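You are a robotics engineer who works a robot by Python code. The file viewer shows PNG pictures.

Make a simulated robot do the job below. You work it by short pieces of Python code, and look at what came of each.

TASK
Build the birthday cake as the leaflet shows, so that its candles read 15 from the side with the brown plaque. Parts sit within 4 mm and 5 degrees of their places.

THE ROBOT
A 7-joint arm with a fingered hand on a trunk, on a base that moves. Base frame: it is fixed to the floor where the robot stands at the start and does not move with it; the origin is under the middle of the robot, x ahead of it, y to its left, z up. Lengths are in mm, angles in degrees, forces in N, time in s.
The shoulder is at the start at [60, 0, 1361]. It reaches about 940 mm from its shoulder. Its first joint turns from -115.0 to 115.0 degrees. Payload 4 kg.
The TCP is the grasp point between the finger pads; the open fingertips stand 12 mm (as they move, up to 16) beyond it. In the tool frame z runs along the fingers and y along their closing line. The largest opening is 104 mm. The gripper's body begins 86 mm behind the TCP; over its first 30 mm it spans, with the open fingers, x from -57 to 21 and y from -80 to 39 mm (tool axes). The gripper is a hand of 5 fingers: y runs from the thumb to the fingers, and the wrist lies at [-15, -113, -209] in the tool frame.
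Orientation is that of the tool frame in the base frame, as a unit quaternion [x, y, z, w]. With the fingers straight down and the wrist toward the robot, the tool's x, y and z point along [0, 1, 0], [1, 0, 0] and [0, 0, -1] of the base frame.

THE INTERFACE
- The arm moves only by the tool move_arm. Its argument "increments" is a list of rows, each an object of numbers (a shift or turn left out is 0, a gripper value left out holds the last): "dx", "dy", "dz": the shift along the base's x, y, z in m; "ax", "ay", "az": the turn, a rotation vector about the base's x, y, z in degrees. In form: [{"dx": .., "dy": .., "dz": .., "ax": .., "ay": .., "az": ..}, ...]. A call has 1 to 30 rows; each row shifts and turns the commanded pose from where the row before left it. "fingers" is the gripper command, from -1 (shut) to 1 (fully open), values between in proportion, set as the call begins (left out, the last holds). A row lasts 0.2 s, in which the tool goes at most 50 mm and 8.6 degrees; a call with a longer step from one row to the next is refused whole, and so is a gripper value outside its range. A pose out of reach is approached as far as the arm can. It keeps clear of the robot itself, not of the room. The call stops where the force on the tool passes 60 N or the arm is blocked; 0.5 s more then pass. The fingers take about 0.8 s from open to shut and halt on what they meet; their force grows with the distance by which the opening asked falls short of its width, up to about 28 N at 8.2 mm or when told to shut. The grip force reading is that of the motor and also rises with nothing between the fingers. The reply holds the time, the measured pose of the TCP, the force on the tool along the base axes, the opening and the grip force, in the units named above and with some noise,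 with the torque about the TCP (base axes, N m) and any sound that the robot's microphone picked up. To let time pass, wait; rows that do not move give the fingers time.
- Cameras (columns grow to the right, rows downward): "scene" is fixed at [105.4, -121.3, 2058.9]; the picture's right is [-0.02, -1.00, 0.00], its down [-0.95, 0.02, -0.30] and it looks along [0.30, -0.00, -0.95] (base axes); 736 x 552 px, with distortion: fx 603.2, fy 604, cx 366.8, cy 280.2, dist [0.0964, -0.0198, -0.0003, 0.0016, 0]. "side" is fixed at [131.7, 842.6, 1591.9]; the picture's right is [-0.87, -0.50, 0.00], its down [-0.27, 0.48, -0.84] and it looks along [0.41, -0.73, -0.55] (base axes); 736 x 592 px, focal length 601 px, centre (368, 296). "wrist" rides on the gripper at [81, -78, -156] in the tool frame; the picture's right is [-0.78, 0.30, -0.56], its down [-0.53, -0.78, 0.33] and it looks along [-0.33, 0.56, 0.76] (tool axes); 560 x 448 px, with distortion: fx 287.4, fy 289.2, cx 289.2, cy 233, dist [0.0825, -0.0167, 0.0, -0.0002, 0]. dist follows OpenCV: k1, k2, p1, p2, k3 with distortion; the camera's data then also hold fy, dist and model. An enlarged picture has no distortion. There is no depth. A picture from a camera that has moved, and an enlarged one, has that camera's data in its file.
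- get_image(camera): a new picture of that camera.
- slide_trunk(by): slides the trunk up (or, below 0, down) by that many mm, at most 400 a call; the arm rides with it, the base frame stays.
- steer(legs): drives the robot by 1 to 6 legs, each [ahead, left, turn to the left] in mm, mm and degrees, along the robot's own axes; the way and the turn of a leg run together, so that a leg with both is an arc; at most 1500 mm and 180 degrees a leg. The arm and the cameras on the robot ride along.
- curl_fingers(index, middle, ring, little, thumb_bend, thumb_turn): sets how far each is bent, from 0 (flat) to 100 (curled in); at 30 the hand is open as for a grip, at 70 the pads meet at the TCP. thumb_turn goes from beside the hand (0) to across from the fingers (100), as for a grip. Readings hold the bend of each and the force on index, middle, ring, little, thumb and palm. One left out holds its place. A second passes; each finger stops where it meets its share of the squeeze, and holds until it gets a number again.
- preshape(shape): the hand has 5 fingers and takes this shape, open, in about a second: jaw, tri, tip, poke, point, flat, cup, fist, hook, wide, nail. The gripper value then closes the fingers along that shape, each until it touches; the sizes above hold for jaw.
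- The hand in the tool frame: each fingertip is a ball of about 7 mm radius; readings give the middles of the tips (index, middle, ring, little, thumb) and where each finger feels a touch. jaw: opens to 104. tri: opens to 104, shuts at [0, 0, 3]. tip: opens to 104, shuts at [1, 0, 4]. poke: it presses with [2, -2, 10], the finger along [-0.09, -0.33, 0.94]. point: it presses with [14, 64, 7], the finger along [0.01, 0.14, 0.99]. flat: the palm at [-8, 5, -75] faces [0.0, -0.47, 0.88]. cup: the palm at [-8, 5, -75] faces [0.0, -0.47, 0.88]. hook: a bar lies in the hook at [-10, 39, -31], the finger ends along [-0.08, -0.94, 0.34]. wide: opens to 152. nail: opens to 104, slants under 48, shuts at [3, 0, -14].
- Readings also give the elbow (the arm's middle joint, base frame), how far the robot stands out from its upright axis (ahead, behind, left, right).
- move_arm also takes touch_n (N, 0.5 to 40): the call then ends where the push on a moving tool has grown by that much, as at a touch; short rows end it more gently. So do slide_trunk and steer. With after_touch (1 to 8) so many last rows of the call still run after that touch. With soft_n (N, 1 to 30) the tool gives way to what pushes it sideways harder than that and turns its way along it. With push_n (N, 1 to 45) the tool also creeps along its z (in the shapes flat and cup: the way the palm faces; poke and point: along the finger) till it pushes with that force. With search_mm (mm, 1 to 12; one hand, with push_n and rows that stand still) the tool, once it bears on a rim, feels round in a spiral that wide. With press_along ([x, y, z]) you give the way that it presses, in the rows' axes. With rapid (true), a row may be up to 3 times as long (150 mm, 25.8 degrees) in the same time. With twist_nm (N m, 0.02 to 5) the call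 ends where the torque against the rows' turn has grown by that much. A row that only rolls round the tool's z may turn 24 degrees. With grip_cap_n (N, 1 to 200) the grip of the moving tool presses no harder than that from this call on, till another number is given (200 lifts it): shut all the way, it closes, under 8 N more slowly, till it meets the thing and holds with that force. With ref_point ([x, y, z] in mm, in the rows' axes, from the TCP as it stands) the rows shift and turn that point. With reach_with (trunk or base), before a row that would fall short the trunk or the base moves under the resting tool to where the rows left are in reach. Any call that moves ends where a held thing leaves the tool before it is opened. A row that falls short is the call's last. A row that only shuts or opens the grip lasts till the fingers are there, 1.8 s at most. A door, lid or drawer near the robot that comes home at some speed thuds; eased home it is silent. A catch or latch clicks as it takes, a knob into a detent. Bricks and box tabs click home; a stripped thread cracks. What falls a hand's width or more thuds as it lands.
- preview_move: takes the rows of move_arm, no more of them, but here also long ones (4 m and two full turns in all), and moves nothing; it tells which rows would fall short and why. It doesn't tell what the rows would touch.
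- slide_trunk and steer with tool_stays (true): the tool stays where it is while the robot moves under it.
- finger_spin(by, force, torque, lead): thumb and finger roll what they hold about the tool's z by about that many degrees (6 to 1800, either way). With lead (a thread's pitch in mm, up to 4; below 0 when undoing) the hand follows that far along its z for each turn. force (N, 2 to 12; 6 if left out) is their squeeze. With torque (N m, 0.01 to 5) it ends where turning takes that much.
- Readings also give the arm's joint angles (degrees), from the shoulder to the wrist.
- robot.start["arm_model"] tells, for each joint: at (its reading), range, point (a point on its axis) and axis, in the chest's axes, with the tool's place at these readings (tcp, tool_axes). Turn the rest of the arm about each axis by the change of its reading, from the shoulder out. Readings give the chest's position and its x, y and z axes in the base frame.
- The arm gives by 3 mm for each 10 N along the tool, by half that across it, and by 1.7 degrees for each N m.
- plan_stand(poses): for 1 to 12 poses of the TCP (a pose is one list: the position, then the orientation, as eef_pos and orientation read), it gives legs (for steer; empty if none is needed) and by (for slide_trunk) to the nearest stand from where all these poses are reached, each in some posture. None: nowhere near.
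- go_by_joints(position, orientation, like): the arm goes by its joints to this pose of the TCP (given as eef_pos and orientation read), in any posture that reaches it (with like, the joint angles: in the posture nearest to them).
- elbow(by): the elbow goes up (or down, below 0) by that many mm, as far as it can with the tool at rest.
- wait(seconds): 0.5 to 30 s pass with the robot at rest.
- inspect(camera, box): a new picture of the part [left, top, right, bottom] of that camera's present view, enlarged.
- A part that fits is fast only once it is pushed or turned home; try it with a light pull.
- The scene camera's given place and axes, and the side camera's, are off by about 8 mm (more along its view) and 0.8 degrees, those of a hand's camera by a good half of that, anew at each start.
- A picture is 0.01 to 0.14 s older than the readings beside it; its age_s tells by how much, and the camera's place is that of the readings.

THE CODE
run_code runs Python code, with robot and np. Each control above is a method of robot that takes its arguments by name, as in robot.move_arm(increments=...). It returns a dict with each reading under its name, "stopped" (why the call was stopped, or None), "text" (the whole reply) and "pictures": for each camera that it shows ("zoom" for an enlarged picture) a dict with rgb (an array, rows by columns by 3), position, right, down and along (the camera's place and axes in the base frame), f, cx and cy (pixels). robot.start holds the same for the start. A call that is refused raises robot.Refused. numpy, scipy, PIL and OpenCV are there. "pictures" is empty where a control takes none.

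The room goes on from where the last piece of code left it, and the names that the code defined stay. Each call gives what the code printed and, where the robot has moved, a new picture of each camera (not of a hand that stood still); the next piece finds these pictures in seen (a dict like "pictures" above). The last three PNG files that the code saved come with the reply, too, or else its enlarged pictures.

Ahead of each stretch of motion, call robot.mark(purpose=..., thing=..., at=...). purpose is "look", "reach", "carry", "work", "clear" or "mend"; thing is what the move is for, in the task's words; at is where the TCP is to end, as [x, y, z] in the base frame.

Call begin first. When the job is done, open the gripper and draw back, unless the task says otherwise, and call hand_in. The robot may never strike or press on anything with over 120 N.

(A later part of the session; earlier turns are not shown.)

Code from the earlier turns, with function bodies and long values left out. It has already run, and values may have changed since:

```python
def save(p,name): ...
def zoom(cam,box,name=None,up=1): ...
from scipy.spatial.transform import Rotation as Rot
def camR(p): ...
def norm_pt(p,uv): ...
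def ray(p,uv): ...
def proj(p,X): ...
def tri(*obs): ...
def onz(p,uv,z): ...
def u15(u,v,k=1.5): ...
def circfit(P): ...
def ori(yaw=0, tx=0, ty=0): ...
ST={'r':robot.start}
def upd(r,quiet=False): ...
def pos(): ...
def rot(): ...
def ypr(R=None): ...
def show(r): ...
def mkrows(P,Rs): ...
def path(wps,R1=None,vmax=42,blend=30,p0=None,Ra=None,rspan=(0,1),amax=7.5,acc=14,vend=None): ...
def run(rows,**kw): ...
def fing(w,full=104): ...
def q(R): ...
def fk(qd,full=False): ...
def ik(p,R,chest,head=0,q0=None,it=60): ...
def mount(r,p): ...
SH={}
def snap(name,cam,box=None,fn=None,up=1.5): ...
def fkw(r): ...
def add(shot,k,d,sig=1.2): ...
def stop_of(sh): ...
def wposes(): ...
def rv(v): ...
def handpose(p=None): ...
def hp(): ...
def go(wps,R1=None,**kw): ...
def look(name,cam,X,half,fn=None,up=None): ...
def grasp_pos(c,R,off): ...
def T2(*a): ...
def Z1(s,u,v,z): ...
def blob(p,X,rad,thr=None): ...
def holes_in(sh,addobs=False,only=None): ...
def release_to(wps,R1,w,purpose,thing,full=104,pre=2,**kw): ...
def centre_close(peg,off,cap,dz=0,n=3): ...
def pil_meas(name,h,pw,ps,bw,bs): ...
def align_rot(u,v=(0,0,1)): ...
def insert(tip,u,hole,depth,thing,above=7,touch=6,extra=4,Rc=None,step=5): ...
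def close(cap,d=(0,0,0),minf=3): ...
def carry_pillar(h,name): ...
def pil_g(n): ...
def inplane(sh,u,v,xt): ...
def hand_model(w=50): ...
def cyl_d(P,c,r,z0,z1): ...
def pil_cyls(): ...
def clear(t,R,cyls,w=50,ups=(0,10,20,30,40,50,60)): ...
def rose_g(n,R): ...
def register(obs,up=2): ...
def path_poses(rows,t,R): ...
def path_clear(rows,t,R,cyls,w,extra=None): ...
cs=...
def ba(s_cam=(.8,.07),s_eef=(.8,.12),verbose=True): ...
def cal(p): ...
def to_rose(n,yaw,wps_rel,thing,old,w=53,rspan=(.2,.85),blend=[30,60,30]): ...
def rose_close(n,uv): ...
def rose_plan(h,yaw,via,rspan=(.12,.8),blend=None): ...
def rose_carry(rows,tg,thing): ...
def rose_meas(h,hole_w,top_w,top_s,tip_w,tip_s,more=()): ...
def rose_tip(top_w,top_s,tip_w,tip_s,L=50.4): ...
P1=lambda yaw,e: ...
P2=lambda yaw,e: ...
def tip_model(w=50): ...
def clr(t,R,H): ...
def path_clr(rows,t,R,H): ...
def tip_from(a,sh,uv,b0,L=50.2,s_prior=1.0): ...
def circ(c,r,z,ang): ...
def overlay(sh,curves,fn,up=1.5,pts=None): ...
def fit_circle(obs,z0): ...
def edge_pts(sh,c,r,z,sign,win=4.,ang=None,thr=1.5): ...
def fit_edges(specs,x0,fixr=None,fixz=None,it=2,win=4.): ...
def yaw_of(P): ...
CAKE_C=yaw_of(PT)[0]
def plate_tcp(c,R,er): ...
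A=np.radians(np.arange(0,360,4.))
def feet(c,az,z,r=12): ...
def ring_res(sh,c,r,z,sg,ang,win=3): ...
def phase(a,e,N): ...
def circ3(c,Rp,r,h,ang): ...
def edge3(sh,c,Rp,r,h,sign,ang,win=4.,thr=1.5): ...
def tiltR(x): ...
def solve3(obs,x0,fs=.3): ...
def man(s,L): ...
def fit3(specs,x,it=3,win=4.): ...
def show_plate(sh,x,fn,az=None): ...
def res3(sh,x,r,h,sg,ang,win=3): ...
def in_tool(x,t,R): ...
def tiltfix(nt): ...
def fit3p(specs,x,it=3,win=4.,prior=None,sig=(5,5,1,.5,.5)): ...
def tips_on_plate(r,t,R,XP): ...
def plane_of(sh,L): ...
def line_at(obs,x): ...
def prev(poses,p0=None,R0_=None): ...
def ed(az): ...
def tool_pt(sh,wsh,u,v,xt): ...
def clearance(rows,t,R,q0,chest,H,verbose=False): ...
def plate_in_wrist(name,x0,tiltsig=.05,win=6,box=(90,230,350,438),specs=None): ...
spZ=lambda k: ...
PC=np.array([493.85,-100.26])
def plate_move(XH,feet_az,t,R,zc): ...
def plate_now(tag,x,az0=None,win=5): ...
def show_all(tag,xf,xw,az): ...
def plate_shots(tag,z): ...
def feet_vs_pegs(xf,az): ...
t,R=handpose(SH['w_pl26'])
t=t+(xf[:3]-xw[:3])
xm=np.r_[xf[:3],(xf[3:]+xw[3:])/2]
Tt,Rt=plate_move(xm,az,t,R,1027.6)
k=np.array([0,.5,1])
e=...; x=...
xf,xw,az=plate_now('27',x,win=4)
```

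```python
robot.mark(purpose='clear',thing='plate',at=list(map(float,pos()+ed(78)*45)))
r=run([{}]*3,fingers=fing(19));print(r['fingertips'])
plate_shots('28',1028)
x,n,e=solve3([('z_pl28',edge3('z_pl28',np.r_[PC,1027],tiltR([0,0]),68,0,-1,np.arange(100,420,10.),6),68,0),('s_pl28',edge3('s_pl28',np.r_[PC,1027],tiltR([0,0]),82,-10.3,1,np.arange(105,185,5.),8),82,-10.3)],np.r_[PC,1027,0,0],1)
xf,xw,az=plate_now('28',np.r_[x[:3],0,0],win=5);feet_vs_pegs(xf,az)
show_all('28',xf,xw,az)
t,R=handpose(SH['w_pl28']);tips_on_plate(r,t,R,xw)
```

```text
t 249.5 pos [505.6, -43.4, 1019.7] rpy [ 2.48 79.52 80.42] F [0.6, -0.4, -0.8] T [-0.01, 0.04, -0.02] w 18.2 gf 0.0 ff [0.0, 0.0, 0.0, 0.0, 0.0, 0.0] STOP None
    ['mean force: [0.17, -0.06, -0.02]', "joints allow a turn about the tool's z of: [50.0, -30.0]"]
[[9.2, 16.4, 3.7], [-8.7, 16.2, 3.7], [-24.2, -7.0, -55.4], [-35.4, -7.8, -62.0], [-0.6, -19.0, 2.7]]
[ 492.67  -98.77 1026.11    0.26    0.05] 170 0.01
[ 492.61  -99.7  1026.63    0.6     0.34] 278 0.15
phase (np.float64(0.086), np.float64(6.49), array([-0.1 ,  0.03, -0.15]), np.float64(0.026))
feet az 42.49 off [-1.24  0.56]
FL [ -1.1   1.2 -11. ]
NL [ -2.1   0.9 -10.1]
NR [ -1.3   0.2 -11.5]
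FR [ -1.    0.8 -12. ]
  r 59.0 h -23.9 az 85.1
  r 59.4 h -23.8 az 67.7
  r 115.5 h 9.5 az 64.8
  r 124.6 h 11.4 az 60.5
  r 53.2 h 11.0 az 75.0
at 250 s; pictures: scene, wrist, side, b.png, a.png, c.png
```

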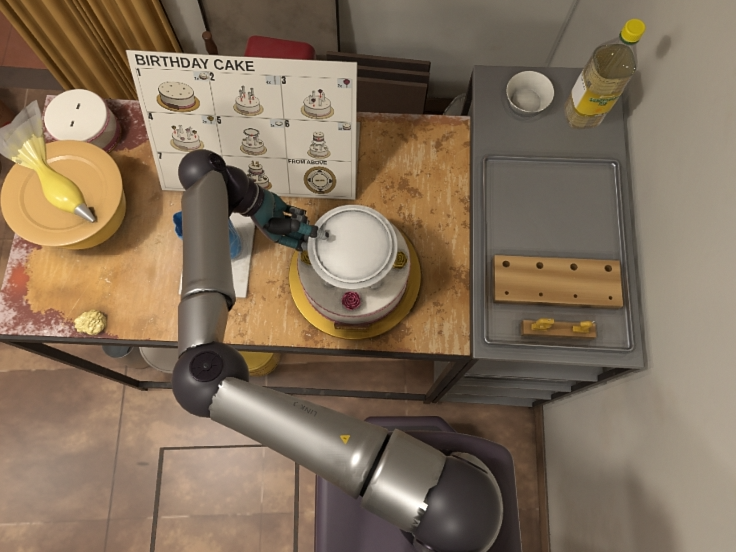

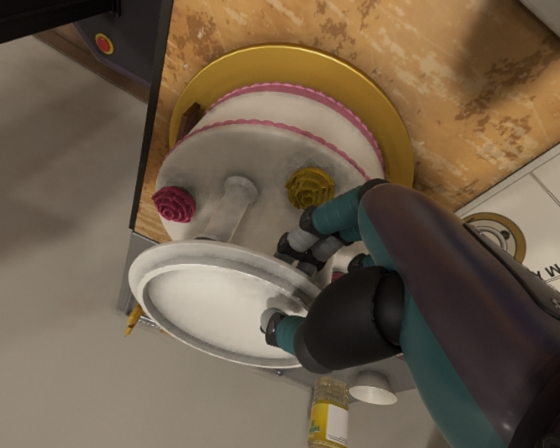

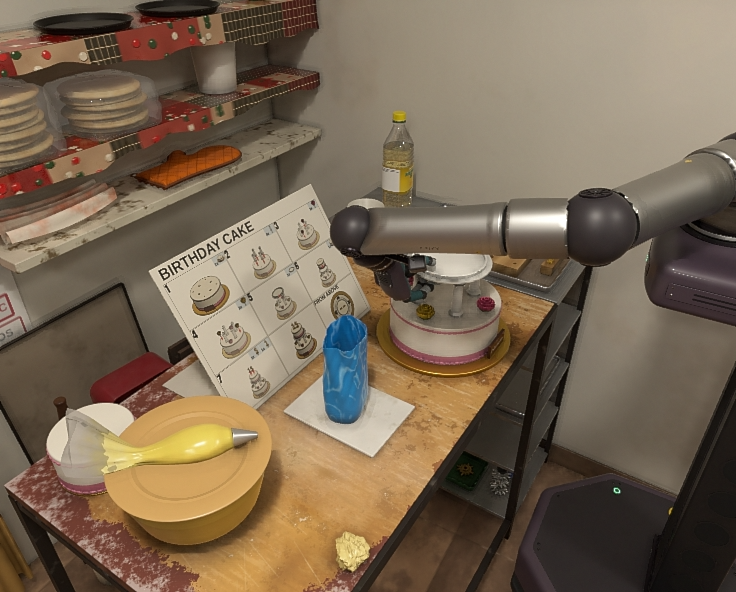

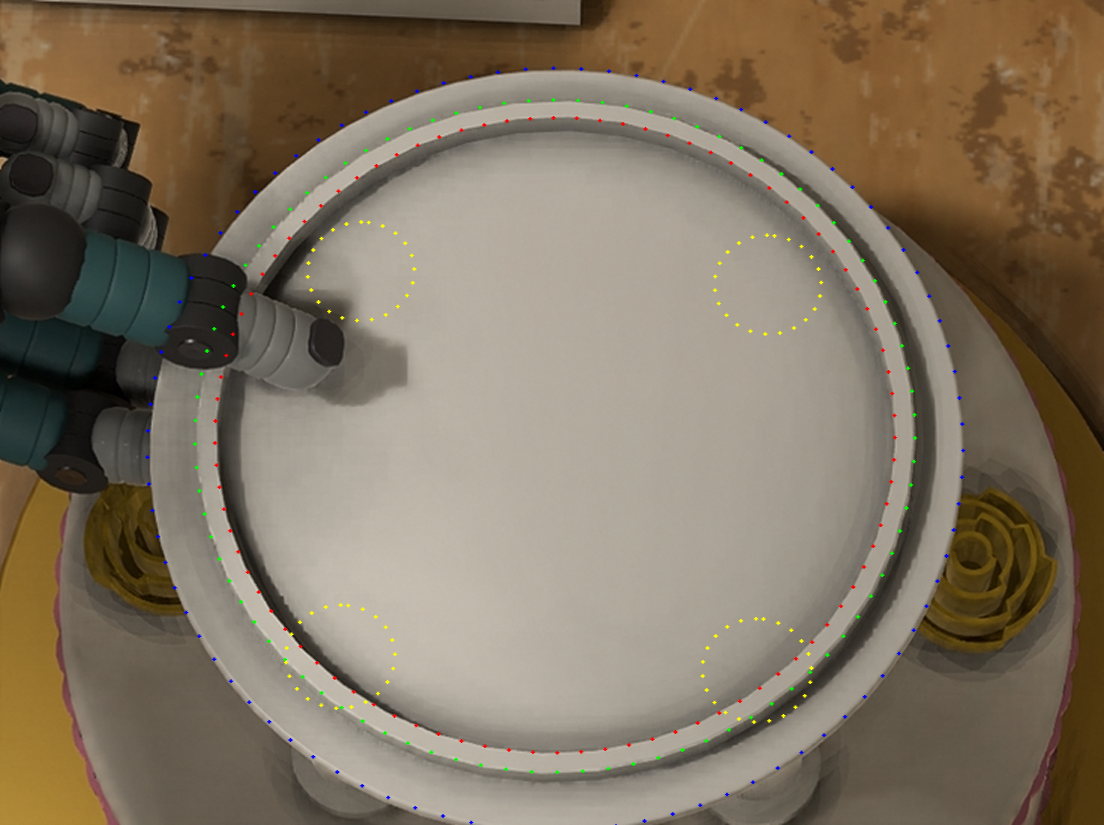

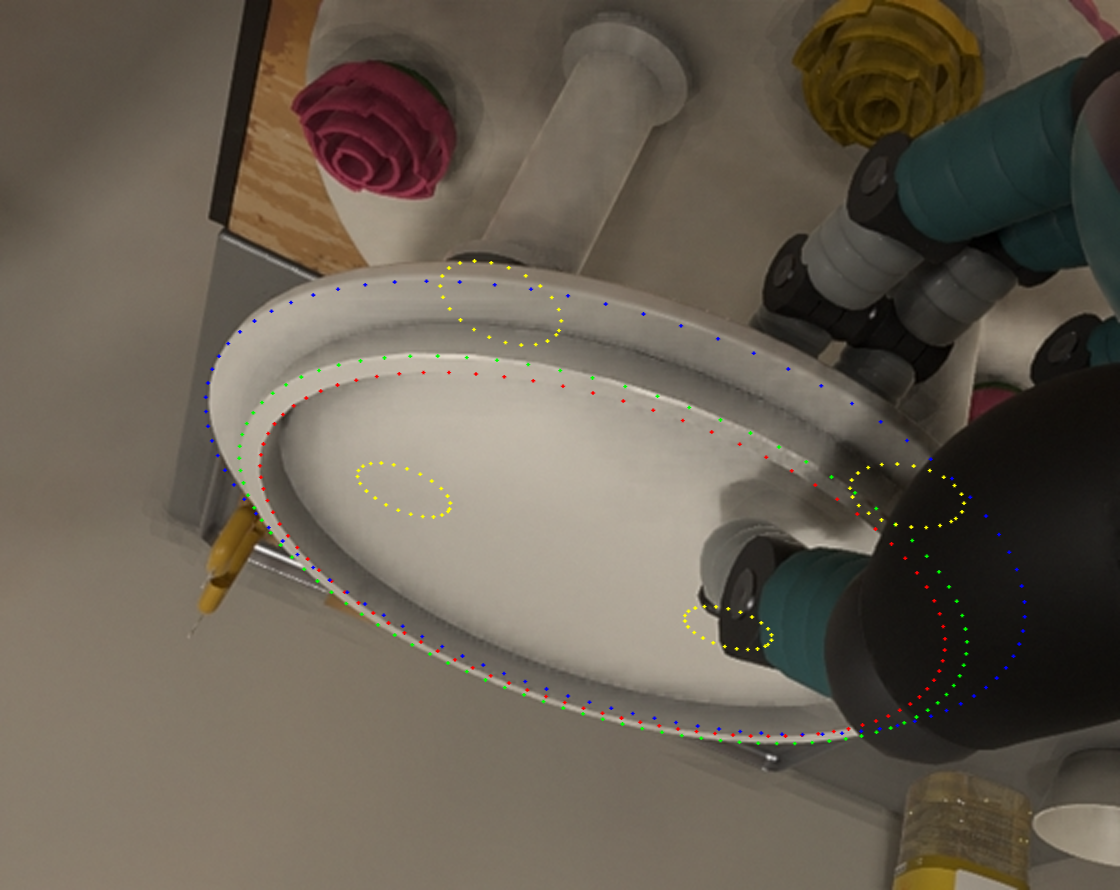

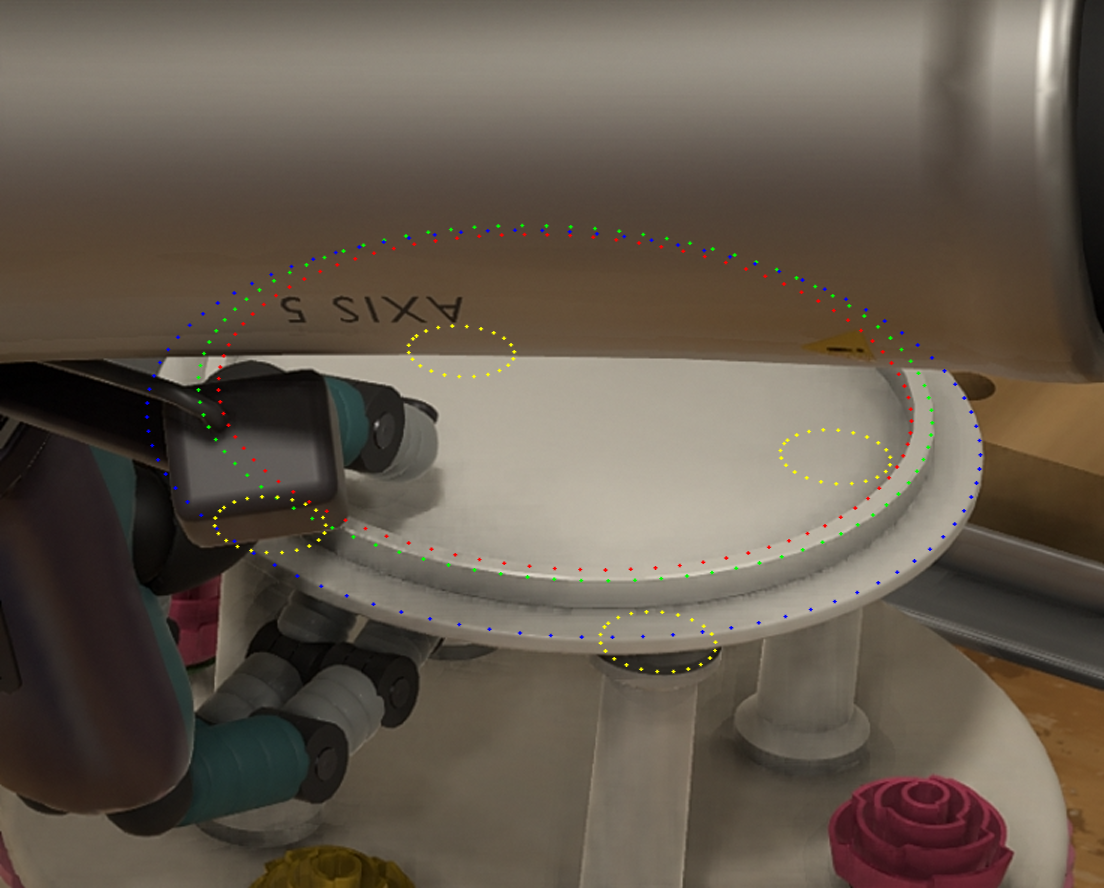

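```python
PLATE=np.array([492.6,-99.7,1026.4])
SA=T2(('z_t1',556.8,221),('s_t1',405.5,344.3));SB=T2(('z_t1',508,356),('s_t1',484,415));print(SA,SB)
zt=SA[2]
cs=[Z1('z_t1',u,v,zt) for u,v in [(556,198),(574,200),(558,244),(539,242),(506,332),(525,335),(510,380),(491,377)]];print(np.array(cs).round(1))
SA_=np.mean(cs[:4],0);SB_=np.mean(cs[4:],0);TC=(SA_+SB_)/2;print(TC,np.linalg.norm(SA_-SB_),np.degrees(np.arctan2(*(SA_-SB_)[1::-1])))
for sh,fn in (('z_t1','a.png'),('s_t1','b.png')):
    overlay(sh,[(circ(TC,58,zt,A),(255,0,0)),(circ(TC,62,zt-4,A),(0,255,0)),(circ(TC,62,850,A),(0,0,255)),(circ(TC,66,842,A),(255,255,0))],fn,1.5)
look('z_t2','scene',(700,450,900),260,'c.png');
```

```text
(array([853.7 , 480.49, 912.36]), array([0.62, 0.62])) (array([812.16, 488.02, 913.06]), array([0.89, 0.89]))
Traceback (most recent call last):
  File "code130", line 3, in <module>
    zt=SA[2]
       ~~^^^
IndexError: tuple index out of range
at 250 s; pictures: none, as the robot has not moved
```

```python
zt=912.3
cs=[Z1('z_t1',u,v,zt) for u,v in [(556,198),(574,200),(558,244),(539,242),(506,332),(525,335),(510,380),(491,377)]];print(np.array(cs).round(1))
SA_=np.mean(cs[:4],0);SB_=np.mean(cs[4:],0);TC=(SA_+SB_)/2;print(TC,np.linalg.norm(SA_-SB_),np.degrees(np.arctan2(*(SA_-SB_)[1::-1])))
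for sh,fn in (('z_t1','a.png'),('s_t1','b.png')):
    overlay(sh,[(circ(TC,58,zt,A),(255,0,0)),(circ(TC,62,zt-4,A),(0,255,0)),(circ(TC,62,850,A),(0,0,255)),(circ(TC,66,842,A),(255,255,0))],fn,1.5)
look('z_t2','scene',(700,450,900),260,'c.png');
```

```text
[[860.2 481.3 912.3]
 [859.5 476.3 912.3]
 [845.9 478.9 912.3]
 [846.6 484.1 912.3]
 [819.  489.4 912.3]
 [818.  484.2 912.3]
 [804.3 486.4 912.3]
 [805.3 491.6 912.3]]
[832.34 484.03 912.3 ] 42.1190841106593 -10.585601726236472
at 250 s; pictures: a.png, b.png, c.png
```

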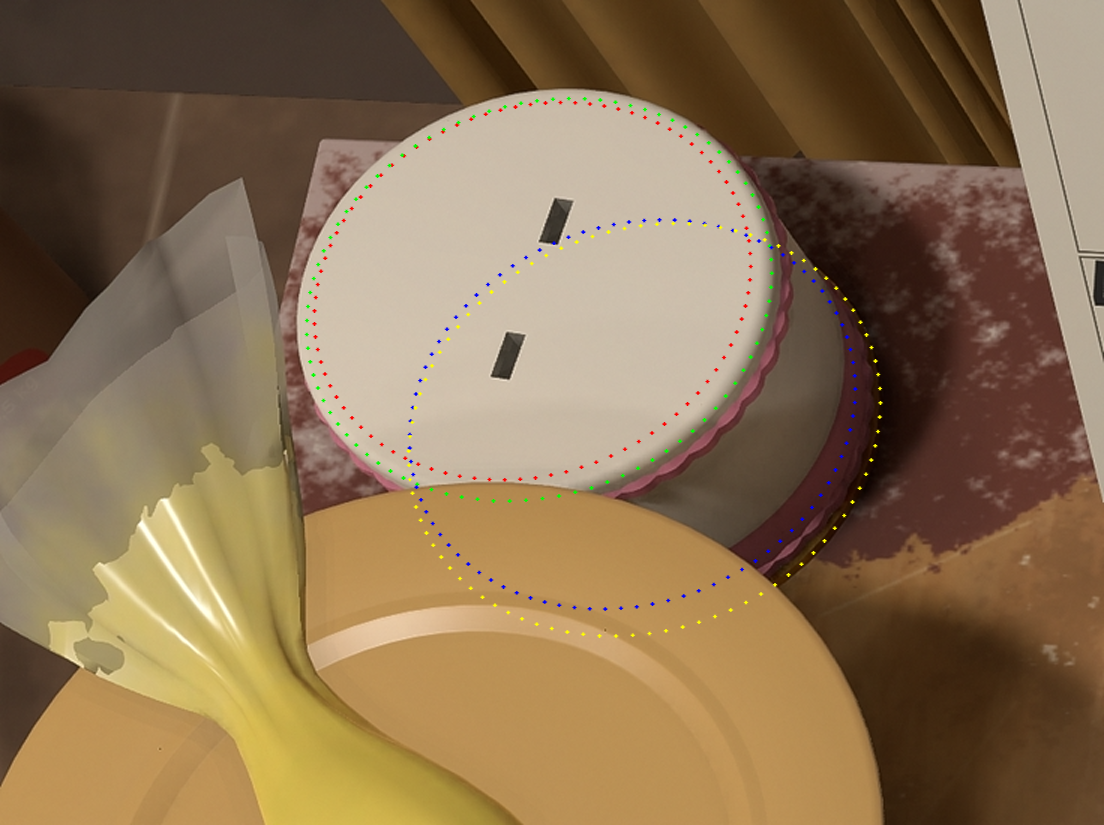

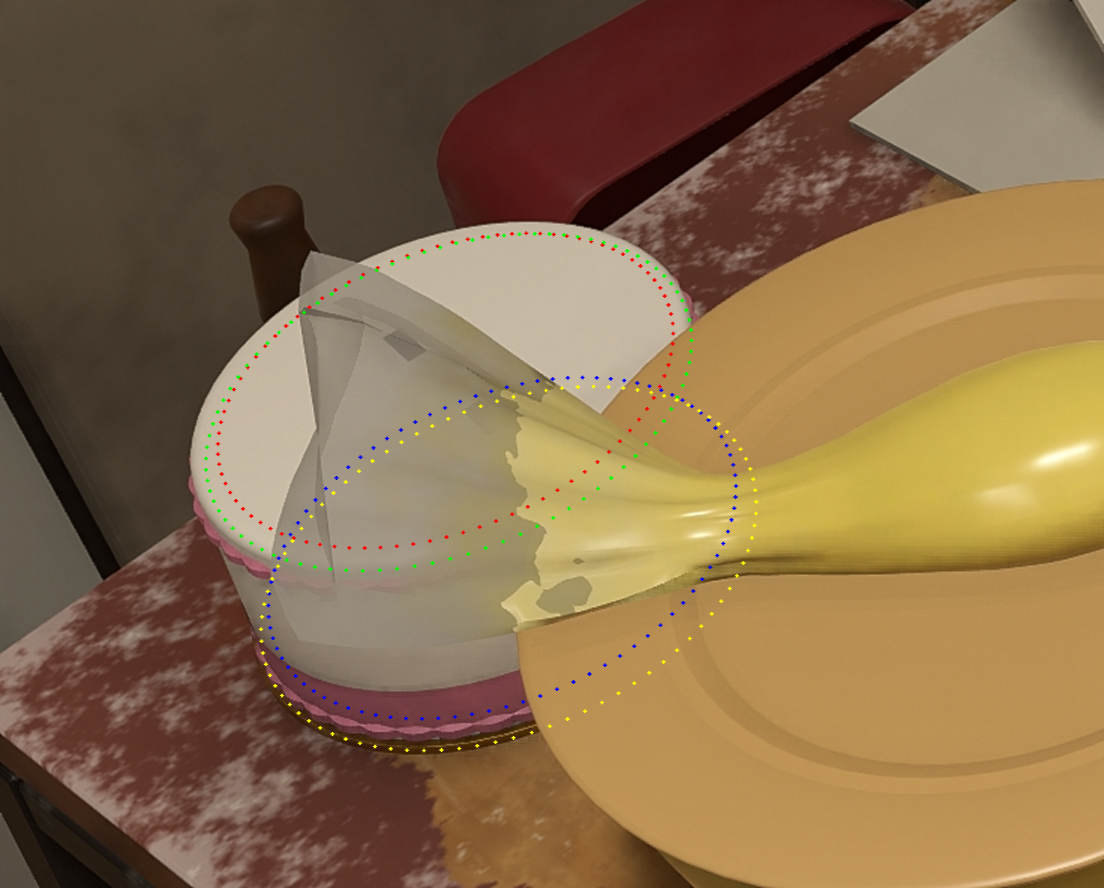

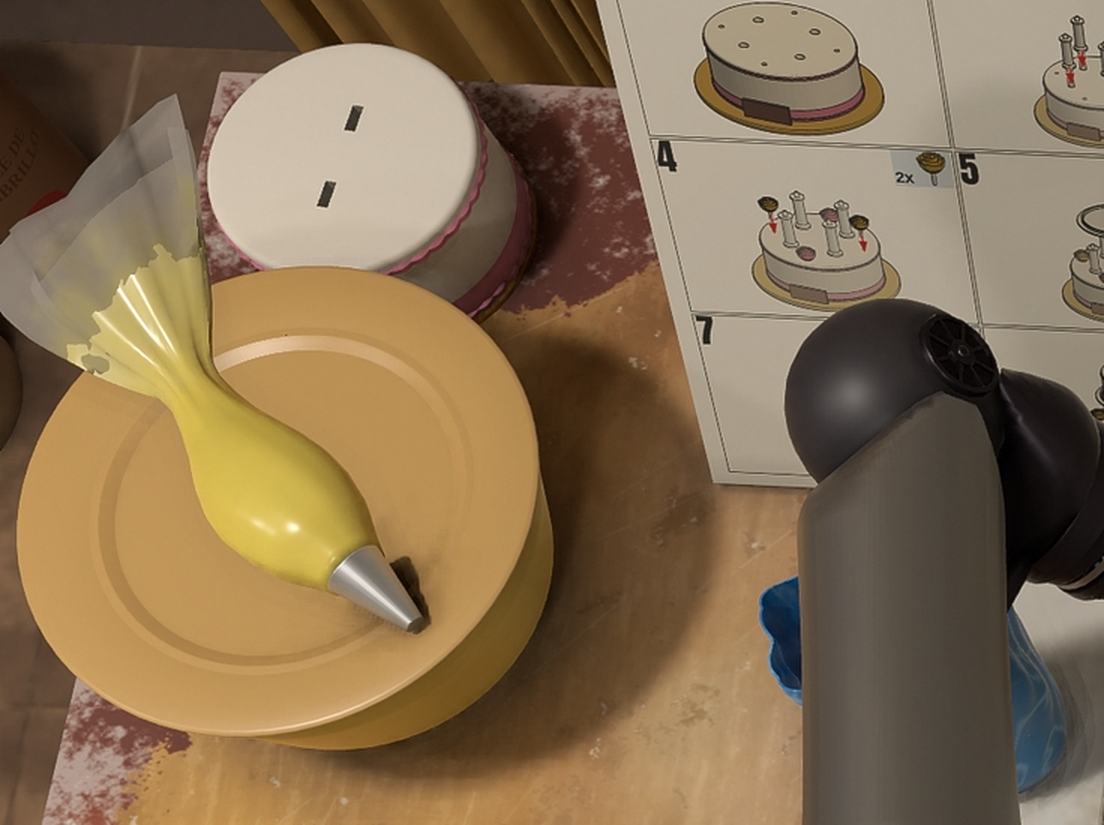

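```python
look('s_t2','side',(700,450,900),230,'b.png');
look('s_t3','side',(1000,400,1250),330,'a.png');
```

```text
at 250 s; pictures: b.png, a.png
```

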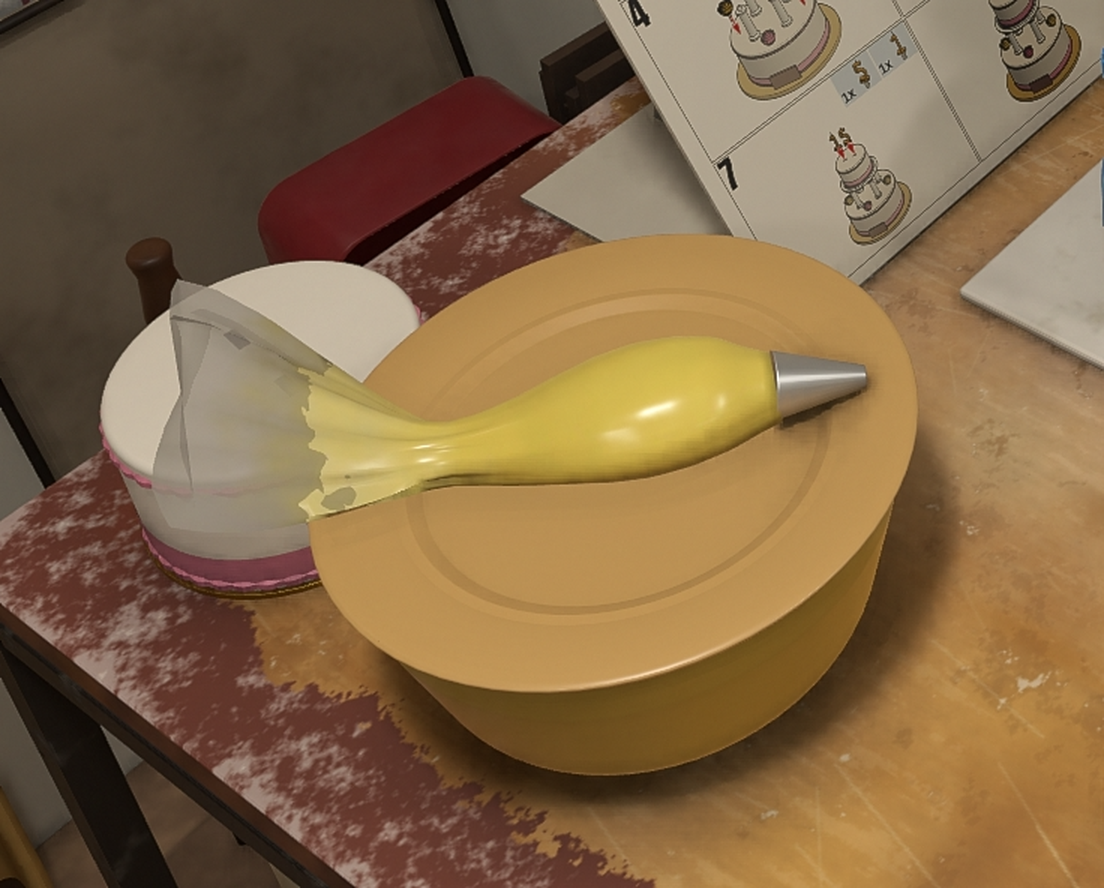

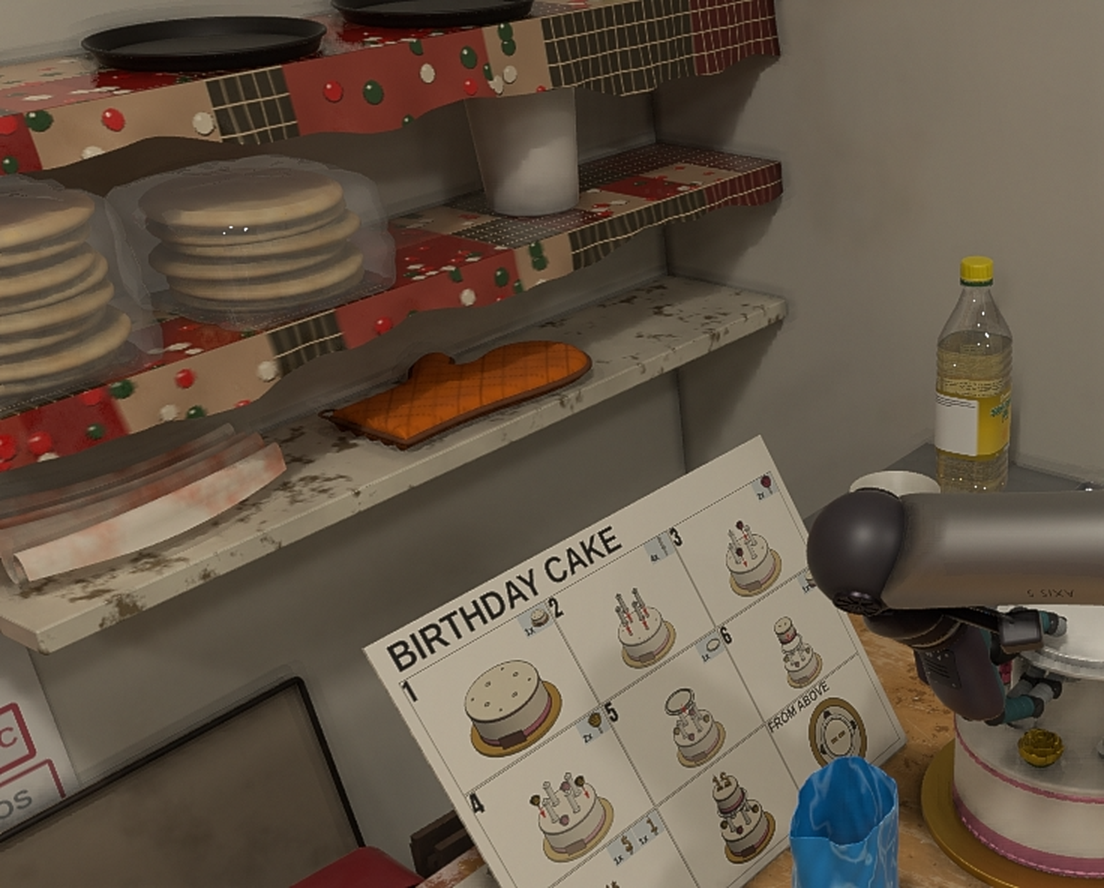

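```python
lid,e=fit_circle([('z_t2',[(17,535),(60,660),(260,733),(450,650),(538,480),(480,325),(320,266),(60,410)]),('s_t2',[(310,545),(380,650),(540,692),(760,625),(917,420),(860,285),(680,234),(480,283)])],955);print(lid,e)
flap=[T2(('z_t2',176,94),('s_t2',177,279)),T2(('z_t2',0,243),('s_t2',168,528)),T2(('z_t2',415,627),('s_t2',866,376)),T2(('z_t2',190,385),('s_t2',440,452)),T2(('z_t2',280,500),('s_t2',660,405))]
for f in flap: print(f)
print(robot.start.get('stands out'), ST['r']['stands out'], ST['r']['robot x, y, heading'])
def wide_model(w=152):
    k=(w-152)/2
    ch=[[(6,82.5+k,-15-.6*k,7),(7,77+.9*k,-33-.6*k,9),(9,63+.55*k,-54-.4*k,10),(12,30,-80,11)],
        [(-11,82.5+k,-12-.6*k,7),(-11,81+.9*k,-32-.6*k,9),(-10,69+.55*k,-57-.4*k,10),(-7,34,-82,11)],
        [(-28,83+k,-17-.6*k,7),(-28,78+.9*k,-36-.6*k,9),(-27,63+.55*k,-58-.4*k,10),(-26,28,-80,11)],
        [(-46,78+k,-38-.9*k,7),(-46,65+.8*k,-50-.7*k,9),(-46,46+.5*k,-64-.4*k,10),(-46,18,-82,11)],
        [(0,-84-k,-15-.6*k,7.5),(0,-68-.5*k,-29-.3*k,10.5),(0,-54-.3*k,-55,13),(0,-40,-72,17),(0,-24,-90,14)],
        [(10,25,-88,12),(5,-55,-115,16)],[(-15,25,-88,12),(-15,-55,-115,16)],[(-44,15,-88,13),(-35,-55,-115,16)],
        [(-15,-60,-135,38),(-15,-113,-209,48)],[(-15,-80,-165,12),(90,-86,-170,14)],[(90,-86,-172,28),(90,-86,-171,28)]]
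    P=[]
    for c in ch:
        c=np.array(c,float)
        for a,b in zip(c[:-1],c[1:]):
            for s in np.linspace(0,1,9): P.append(a+(b-a)*s)
    return np.array(P)
```

```text
[635.31 465.47 113.17 956.84] 2.84
(array([810.79, 515.97, 997.87]), array([0.86, 0.86]))
(array([739.94, 589.6 , 977.27]), array([7.54, 7.54]))
(array([569.7 , 396.86, 960.24]), array([0.45, 0.45]))
(array([685.08, 508.81, 962.52]), array([0.01, 0.01]))
(array([622.74, 455.72, 972.23]), array([1.26, 1.26]))
[276.0, 276.0, 276.0, 603.0] [612.0, 276.0, 424.0, 276.0] [-0.8, -227.4, -0.4]
at 250 s; pictures: none, as the robot has not moved
```

```python
t,R=handpose();t=t+(PLATE-xw[:3])
Rt0=ori(45)
W=[t+ed(77)*46+[0,0,1],t+ed(77)*52+[8,0,55],np.array([575,20,1125.])]
rows=path(W,Rt0,p0=t,Ra=R,blend=[14,35],vmax=30,acc=8,rspan=(.3,1))
print(len(rows),clearance(rows,t,R,r['joint angles'],np.array(r['chest position']),hand_model(19)))
def plate_clear(rows,t,R,H,c=None,top=0):
    c=PLATE if c is None else c;best=[]
    for rw in rows:
        t=t+1000*np.array([rw.get(k,0) for k in('dx','dy','dz')]);R=Rot.from_rotvec([rw.get(k,0) for k in('ax','ay','az')],degrees=True)*R
        S=t+R.apply(H[:,:3])-c;dr=np.hypot(S[:,0],S[:,1])-82;dz=np.maximum(S[:,2]-top,-10.3-S[:,2])
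        best.append(round((np.hypot(np.maximum(dr,0),np.maximum(dz,0))-H[:,3]).min()))
    return best
print(plate_clear(rows,t,R,hand_model(19)))
print(robot.preview_move(increments=rows)['text'])
chN=np.array([47,370,1243.]);q_=np.array([0,70,-30,60,-100,-50,70.])
for p,R_ in [((832,484,1040),ori(45)),((832,484,898),ori(45)),((832,440,1110),ori(45)),((493,-100,1110),ori(-37.5)),((493,-100,1080),ori(-37.5))]:
    q_,e=ik(p,R_,chN,0,q_);print(q_.round(0),e.round(1),(fk(q_,True)[2][[3,5]]+chN).round(0).tolist())
```

```text
20 ({'FL': 8, 'FR': 83, 'NL': 28, 'NR': 91, 'roseN': 96, 'roseF': 80, 'roseL': 21, 'roseR': 130, 'bag': 40, 'table': 136}, array([-64.,  55., -71.,  94., -87., -60., 101.]), array([ 189.,   33., 1441.]))
[3, 3, 3, 3, 4, 12, 18, 21, 26, 33, 42, 51, 61, 71, 77, 84, 90, 95, 98, 99]
every row is in reach
fingertips at the last pose, as now bent (base frame): [[580.0, 36.0, 1121.0], [592.0, 24.0, 1121.0], [587.0, -4.0, 1180.0], [594.0, -13.0, 1187.0], [562.0, 6.0, 1122.0]]
[ -13.   72.  -35.   41. -109.  -56.  109.] 0.0 [[432.0, 449.0, 1349.0], [762.0, 393.0, 1249.0]]
[ -11.   87.  -31.   34. -105.  -47.  103.] 0.0 [[451.0, 437.0, 1261.0], [762.0, 393.0, 1107.0]]
[ -10.   67.  -36.   39. -111.  -63.  111.] 0.0 [[426.0, 426.0, 1378.0], [762.0, 349.0, 1319.0]]
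[ 21.  51. -54.  87. -98. -45. 111.] 0.0 [[361.0, 274.0, 1464.0], [394.0, -43.0, 1319.0]]
[ 22.  53. -51.  87. -94. -43. 107.] 0.0 [[366.0, 265.0, 1453.0], [394.0, -43.0, 1289.0]]
at 250 s; pictures: scene, wrist, side
```

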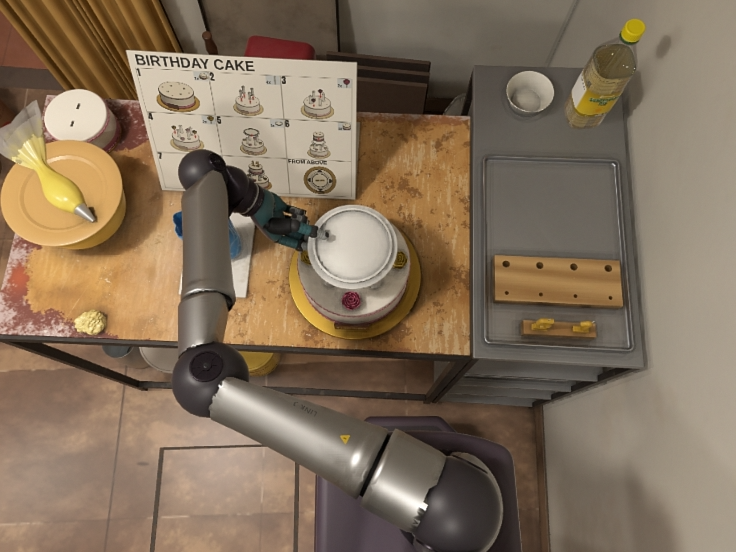

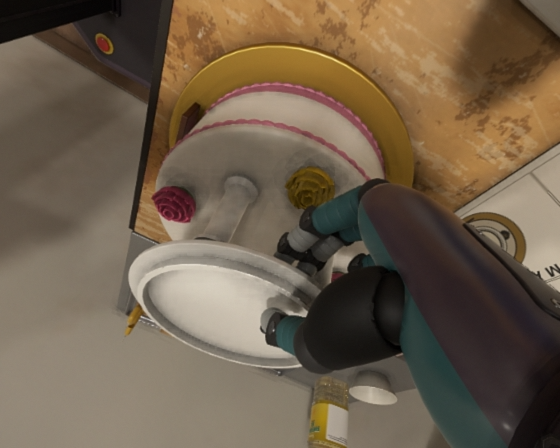

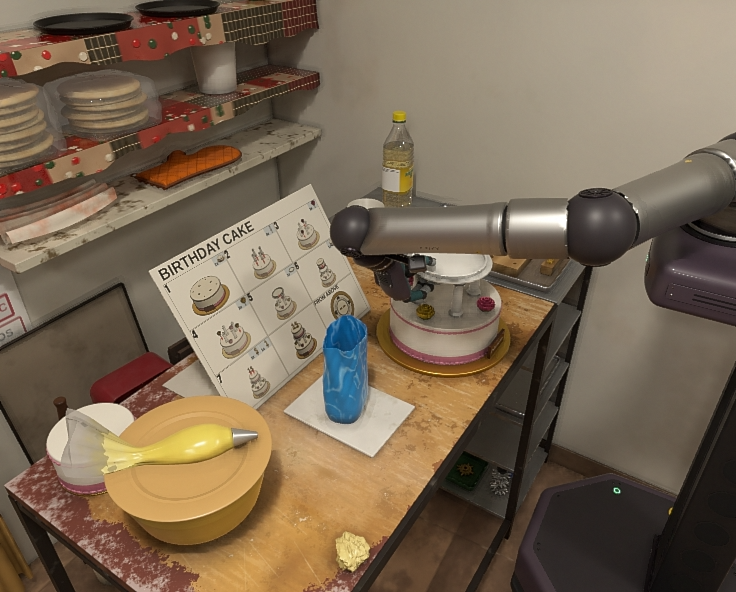

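```python
W=[t+ed(77)*46+[0,0,1],t+ed(77)*52+[10,0,60],np.array([600,0,1125.])]
rows=path(W,Rt0,p0=t,Ra=R,blend=[14,40],vmax=32,acc=8,rspan=(.28,1))
pc=plate_clear(rows,t,R,hand_model(19));print(pc)
assert min(pc)>=2
robot.mark(purpose='clear',thing='plate',at=list(map(float,W[-1])))
r=run(rows);print(r['elbow'],r['joint angles'])
look('s_c2','side',CAKE_C+np.array([0,0,50]),120,'a.png')
assert r['stopped'] is None
robot.mark(purpose='reach',thing='top tier',at=[832.,484.,897.])
r=upd(robot.steer(legs=[[44,585,0]]));print(r['robot x, y, heading'],r['chest position'],r['elbow'])
```

```text
[3, 3, 3, 3, 6, 15, 19, 23, 30, 38, 47, 57, 66, 76, 81, 86, 92, 96, 98, 100]
t 254.1 pos [600.1, -1.2, 1125.9] rpy [-0.11 -0.04 44.97] F [0.5, 0.3, -0.6] T [0.01, 0.01, 0.02] w 18.5 gf 0.0 ff [0.0, 0.1, 0.0, 0.1, 0.0, 0.1] STOP None
    ["joints allow a turn about the tool's z of: [50.0, -100.0]"]
[215.7, 14.2, 1440.7] [-58.6, 56.1, -69.1, 89.8, -87.4, -60.9, 100.1]
t 257.4 pos [644.7, 574.3, 1125.7] rpy [-0.15  0.06 44.97] F [0.2, -0.4, -0.6] T [-0.02, -0.02, -0.01] w 18.5 gf 0.0 ff [0.0, 0.0, 0.0, 0.0, 0.0, 0.0] STOP None
[43.1, 344.2, -0.1] [47.3, 350.0, 1243.4] [258.1, 592.3, 1435.7]
at 257 s; pictures: scene, wrist, side, a.png
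```

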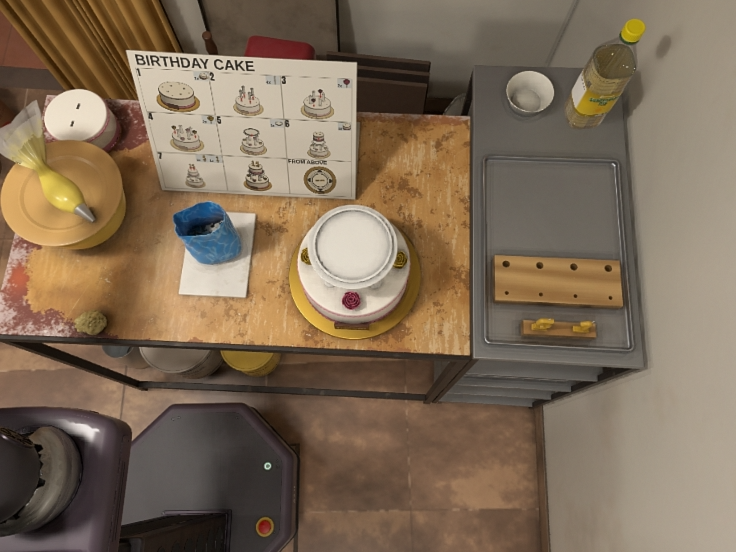

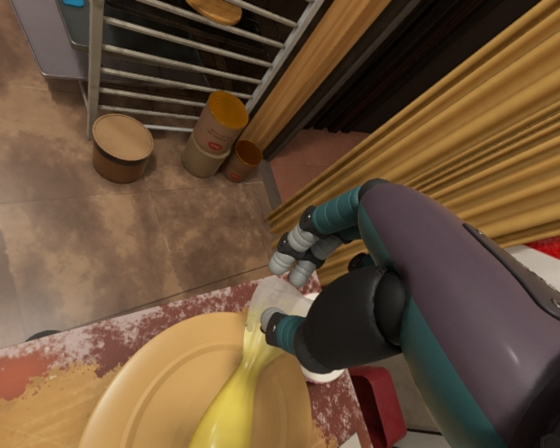

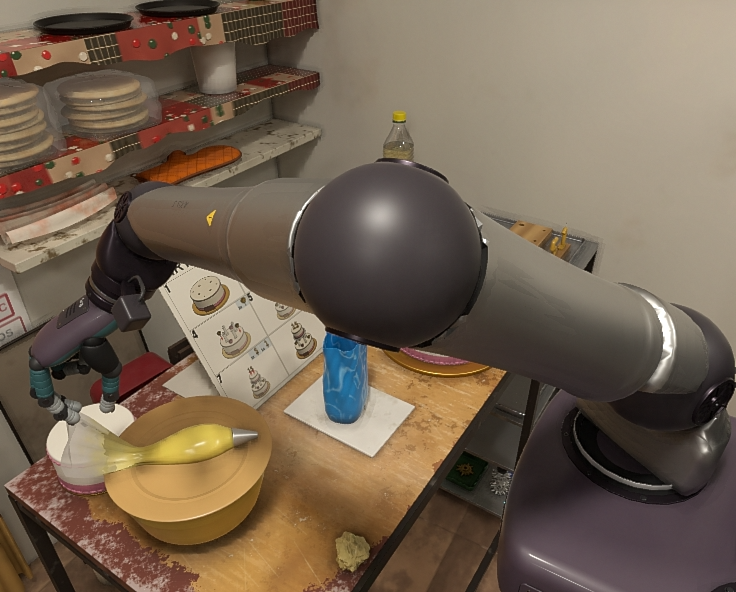

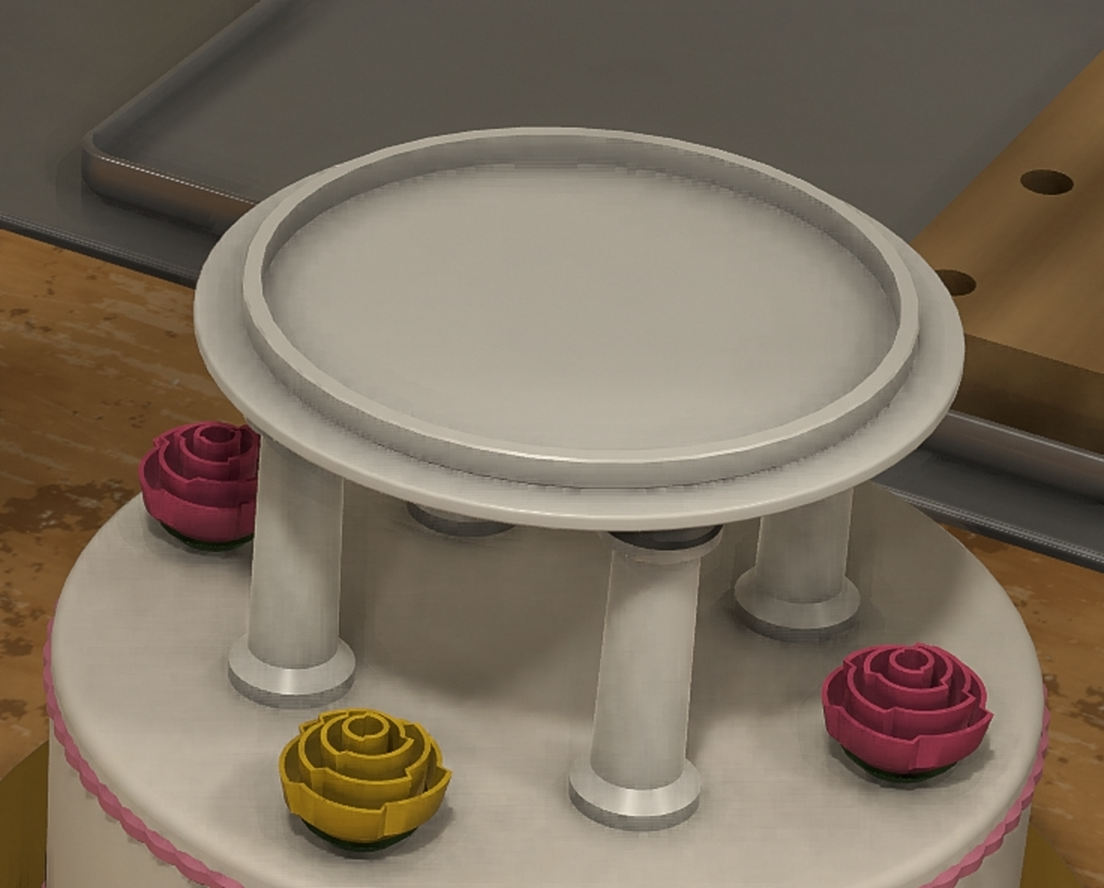

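```python
r=upd(robot.preshape(shape='wide'))
TC=np.array([832.4,484.0,912.5]);TYAW=-10.6
Rt0=ori(45);ctT=np.array([-5,0,-16.5])
GT=TC-Rt0.apply(ctT);print(GT)
t,R=handpose()
rows=path([GT+[4,-6,150],GT+[2,-2,38]],Rt0,p0=t,Ra=R,blend=[50],vmax=38,acc=10,vend=6)
pv=robot.preview_move(increments=rows+[dict(dz=-.04)])['text'];print(pv)
assert pv.startswith('every row')
r=run(rows,fingers=fing(142,152));print(r['fingertips'],r['joint angles'])
t,R=hp()
look('s_t4','side',TC+[0,0,40],130,'a.png');look('z_t4','scene',TC+[0,0,20],130,'b.png');snap('w_t4','wrist',[110,160,390,448],'c.png',2);
```

```text
t 258.3 pos [644.3, 574.2, 1125.8] rpy [-0.11 -0.04 44.97] F [0.1, 0.0, 0.6] T [-0.01, 0.02, 0.02] w 149.2 gf 0.0 ff [0.0, 0.0, 0.0, 0.0, 0.0, 0.0] STOP None
[828.86 487.54 896.  ]
every row is in reach
fingertips at the last pose, as now bent (base frame): [[883.0, 548.0, 907.0], [895.0, 535.0, 905.0], [902.0, 518.0, 904.0], [912.0, 502.0, 922.0], [773.0, 426.0, 907.0]]
t 261.6 pos [829.2, 485.1, 933.7] rpy [-0.04  0.11 44.97] F [0.6, 0.0, -1.4] T [0.03, 0.01, -0.05] w 142.2 gf 0.1 ff [0.0, 0.1, 0.0, 0.0, 0.1, 0.0] STOP None
    ["joints allow a turn about the tool's z of: [50.0, -20.0]"]
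[[6.2, 77.0, -10.4], [-11.0, 77.6, -8.8], [-27.1, 79.0, -12.5], [-45.4, 74.0, -34.3], [0.6, -78.5, -9.6]] [-20.6, 88.0, -56.3, 38.5, -80.8, -55.8, 104.9]
   hand by camera [829.89 485.41 933.11] [-0.08  0.06 44.89] minus eef [ 0.69  0.31 -0.59]
at 262 s; pictures: scene, wrist, side, a.png, b.png, c.png
```

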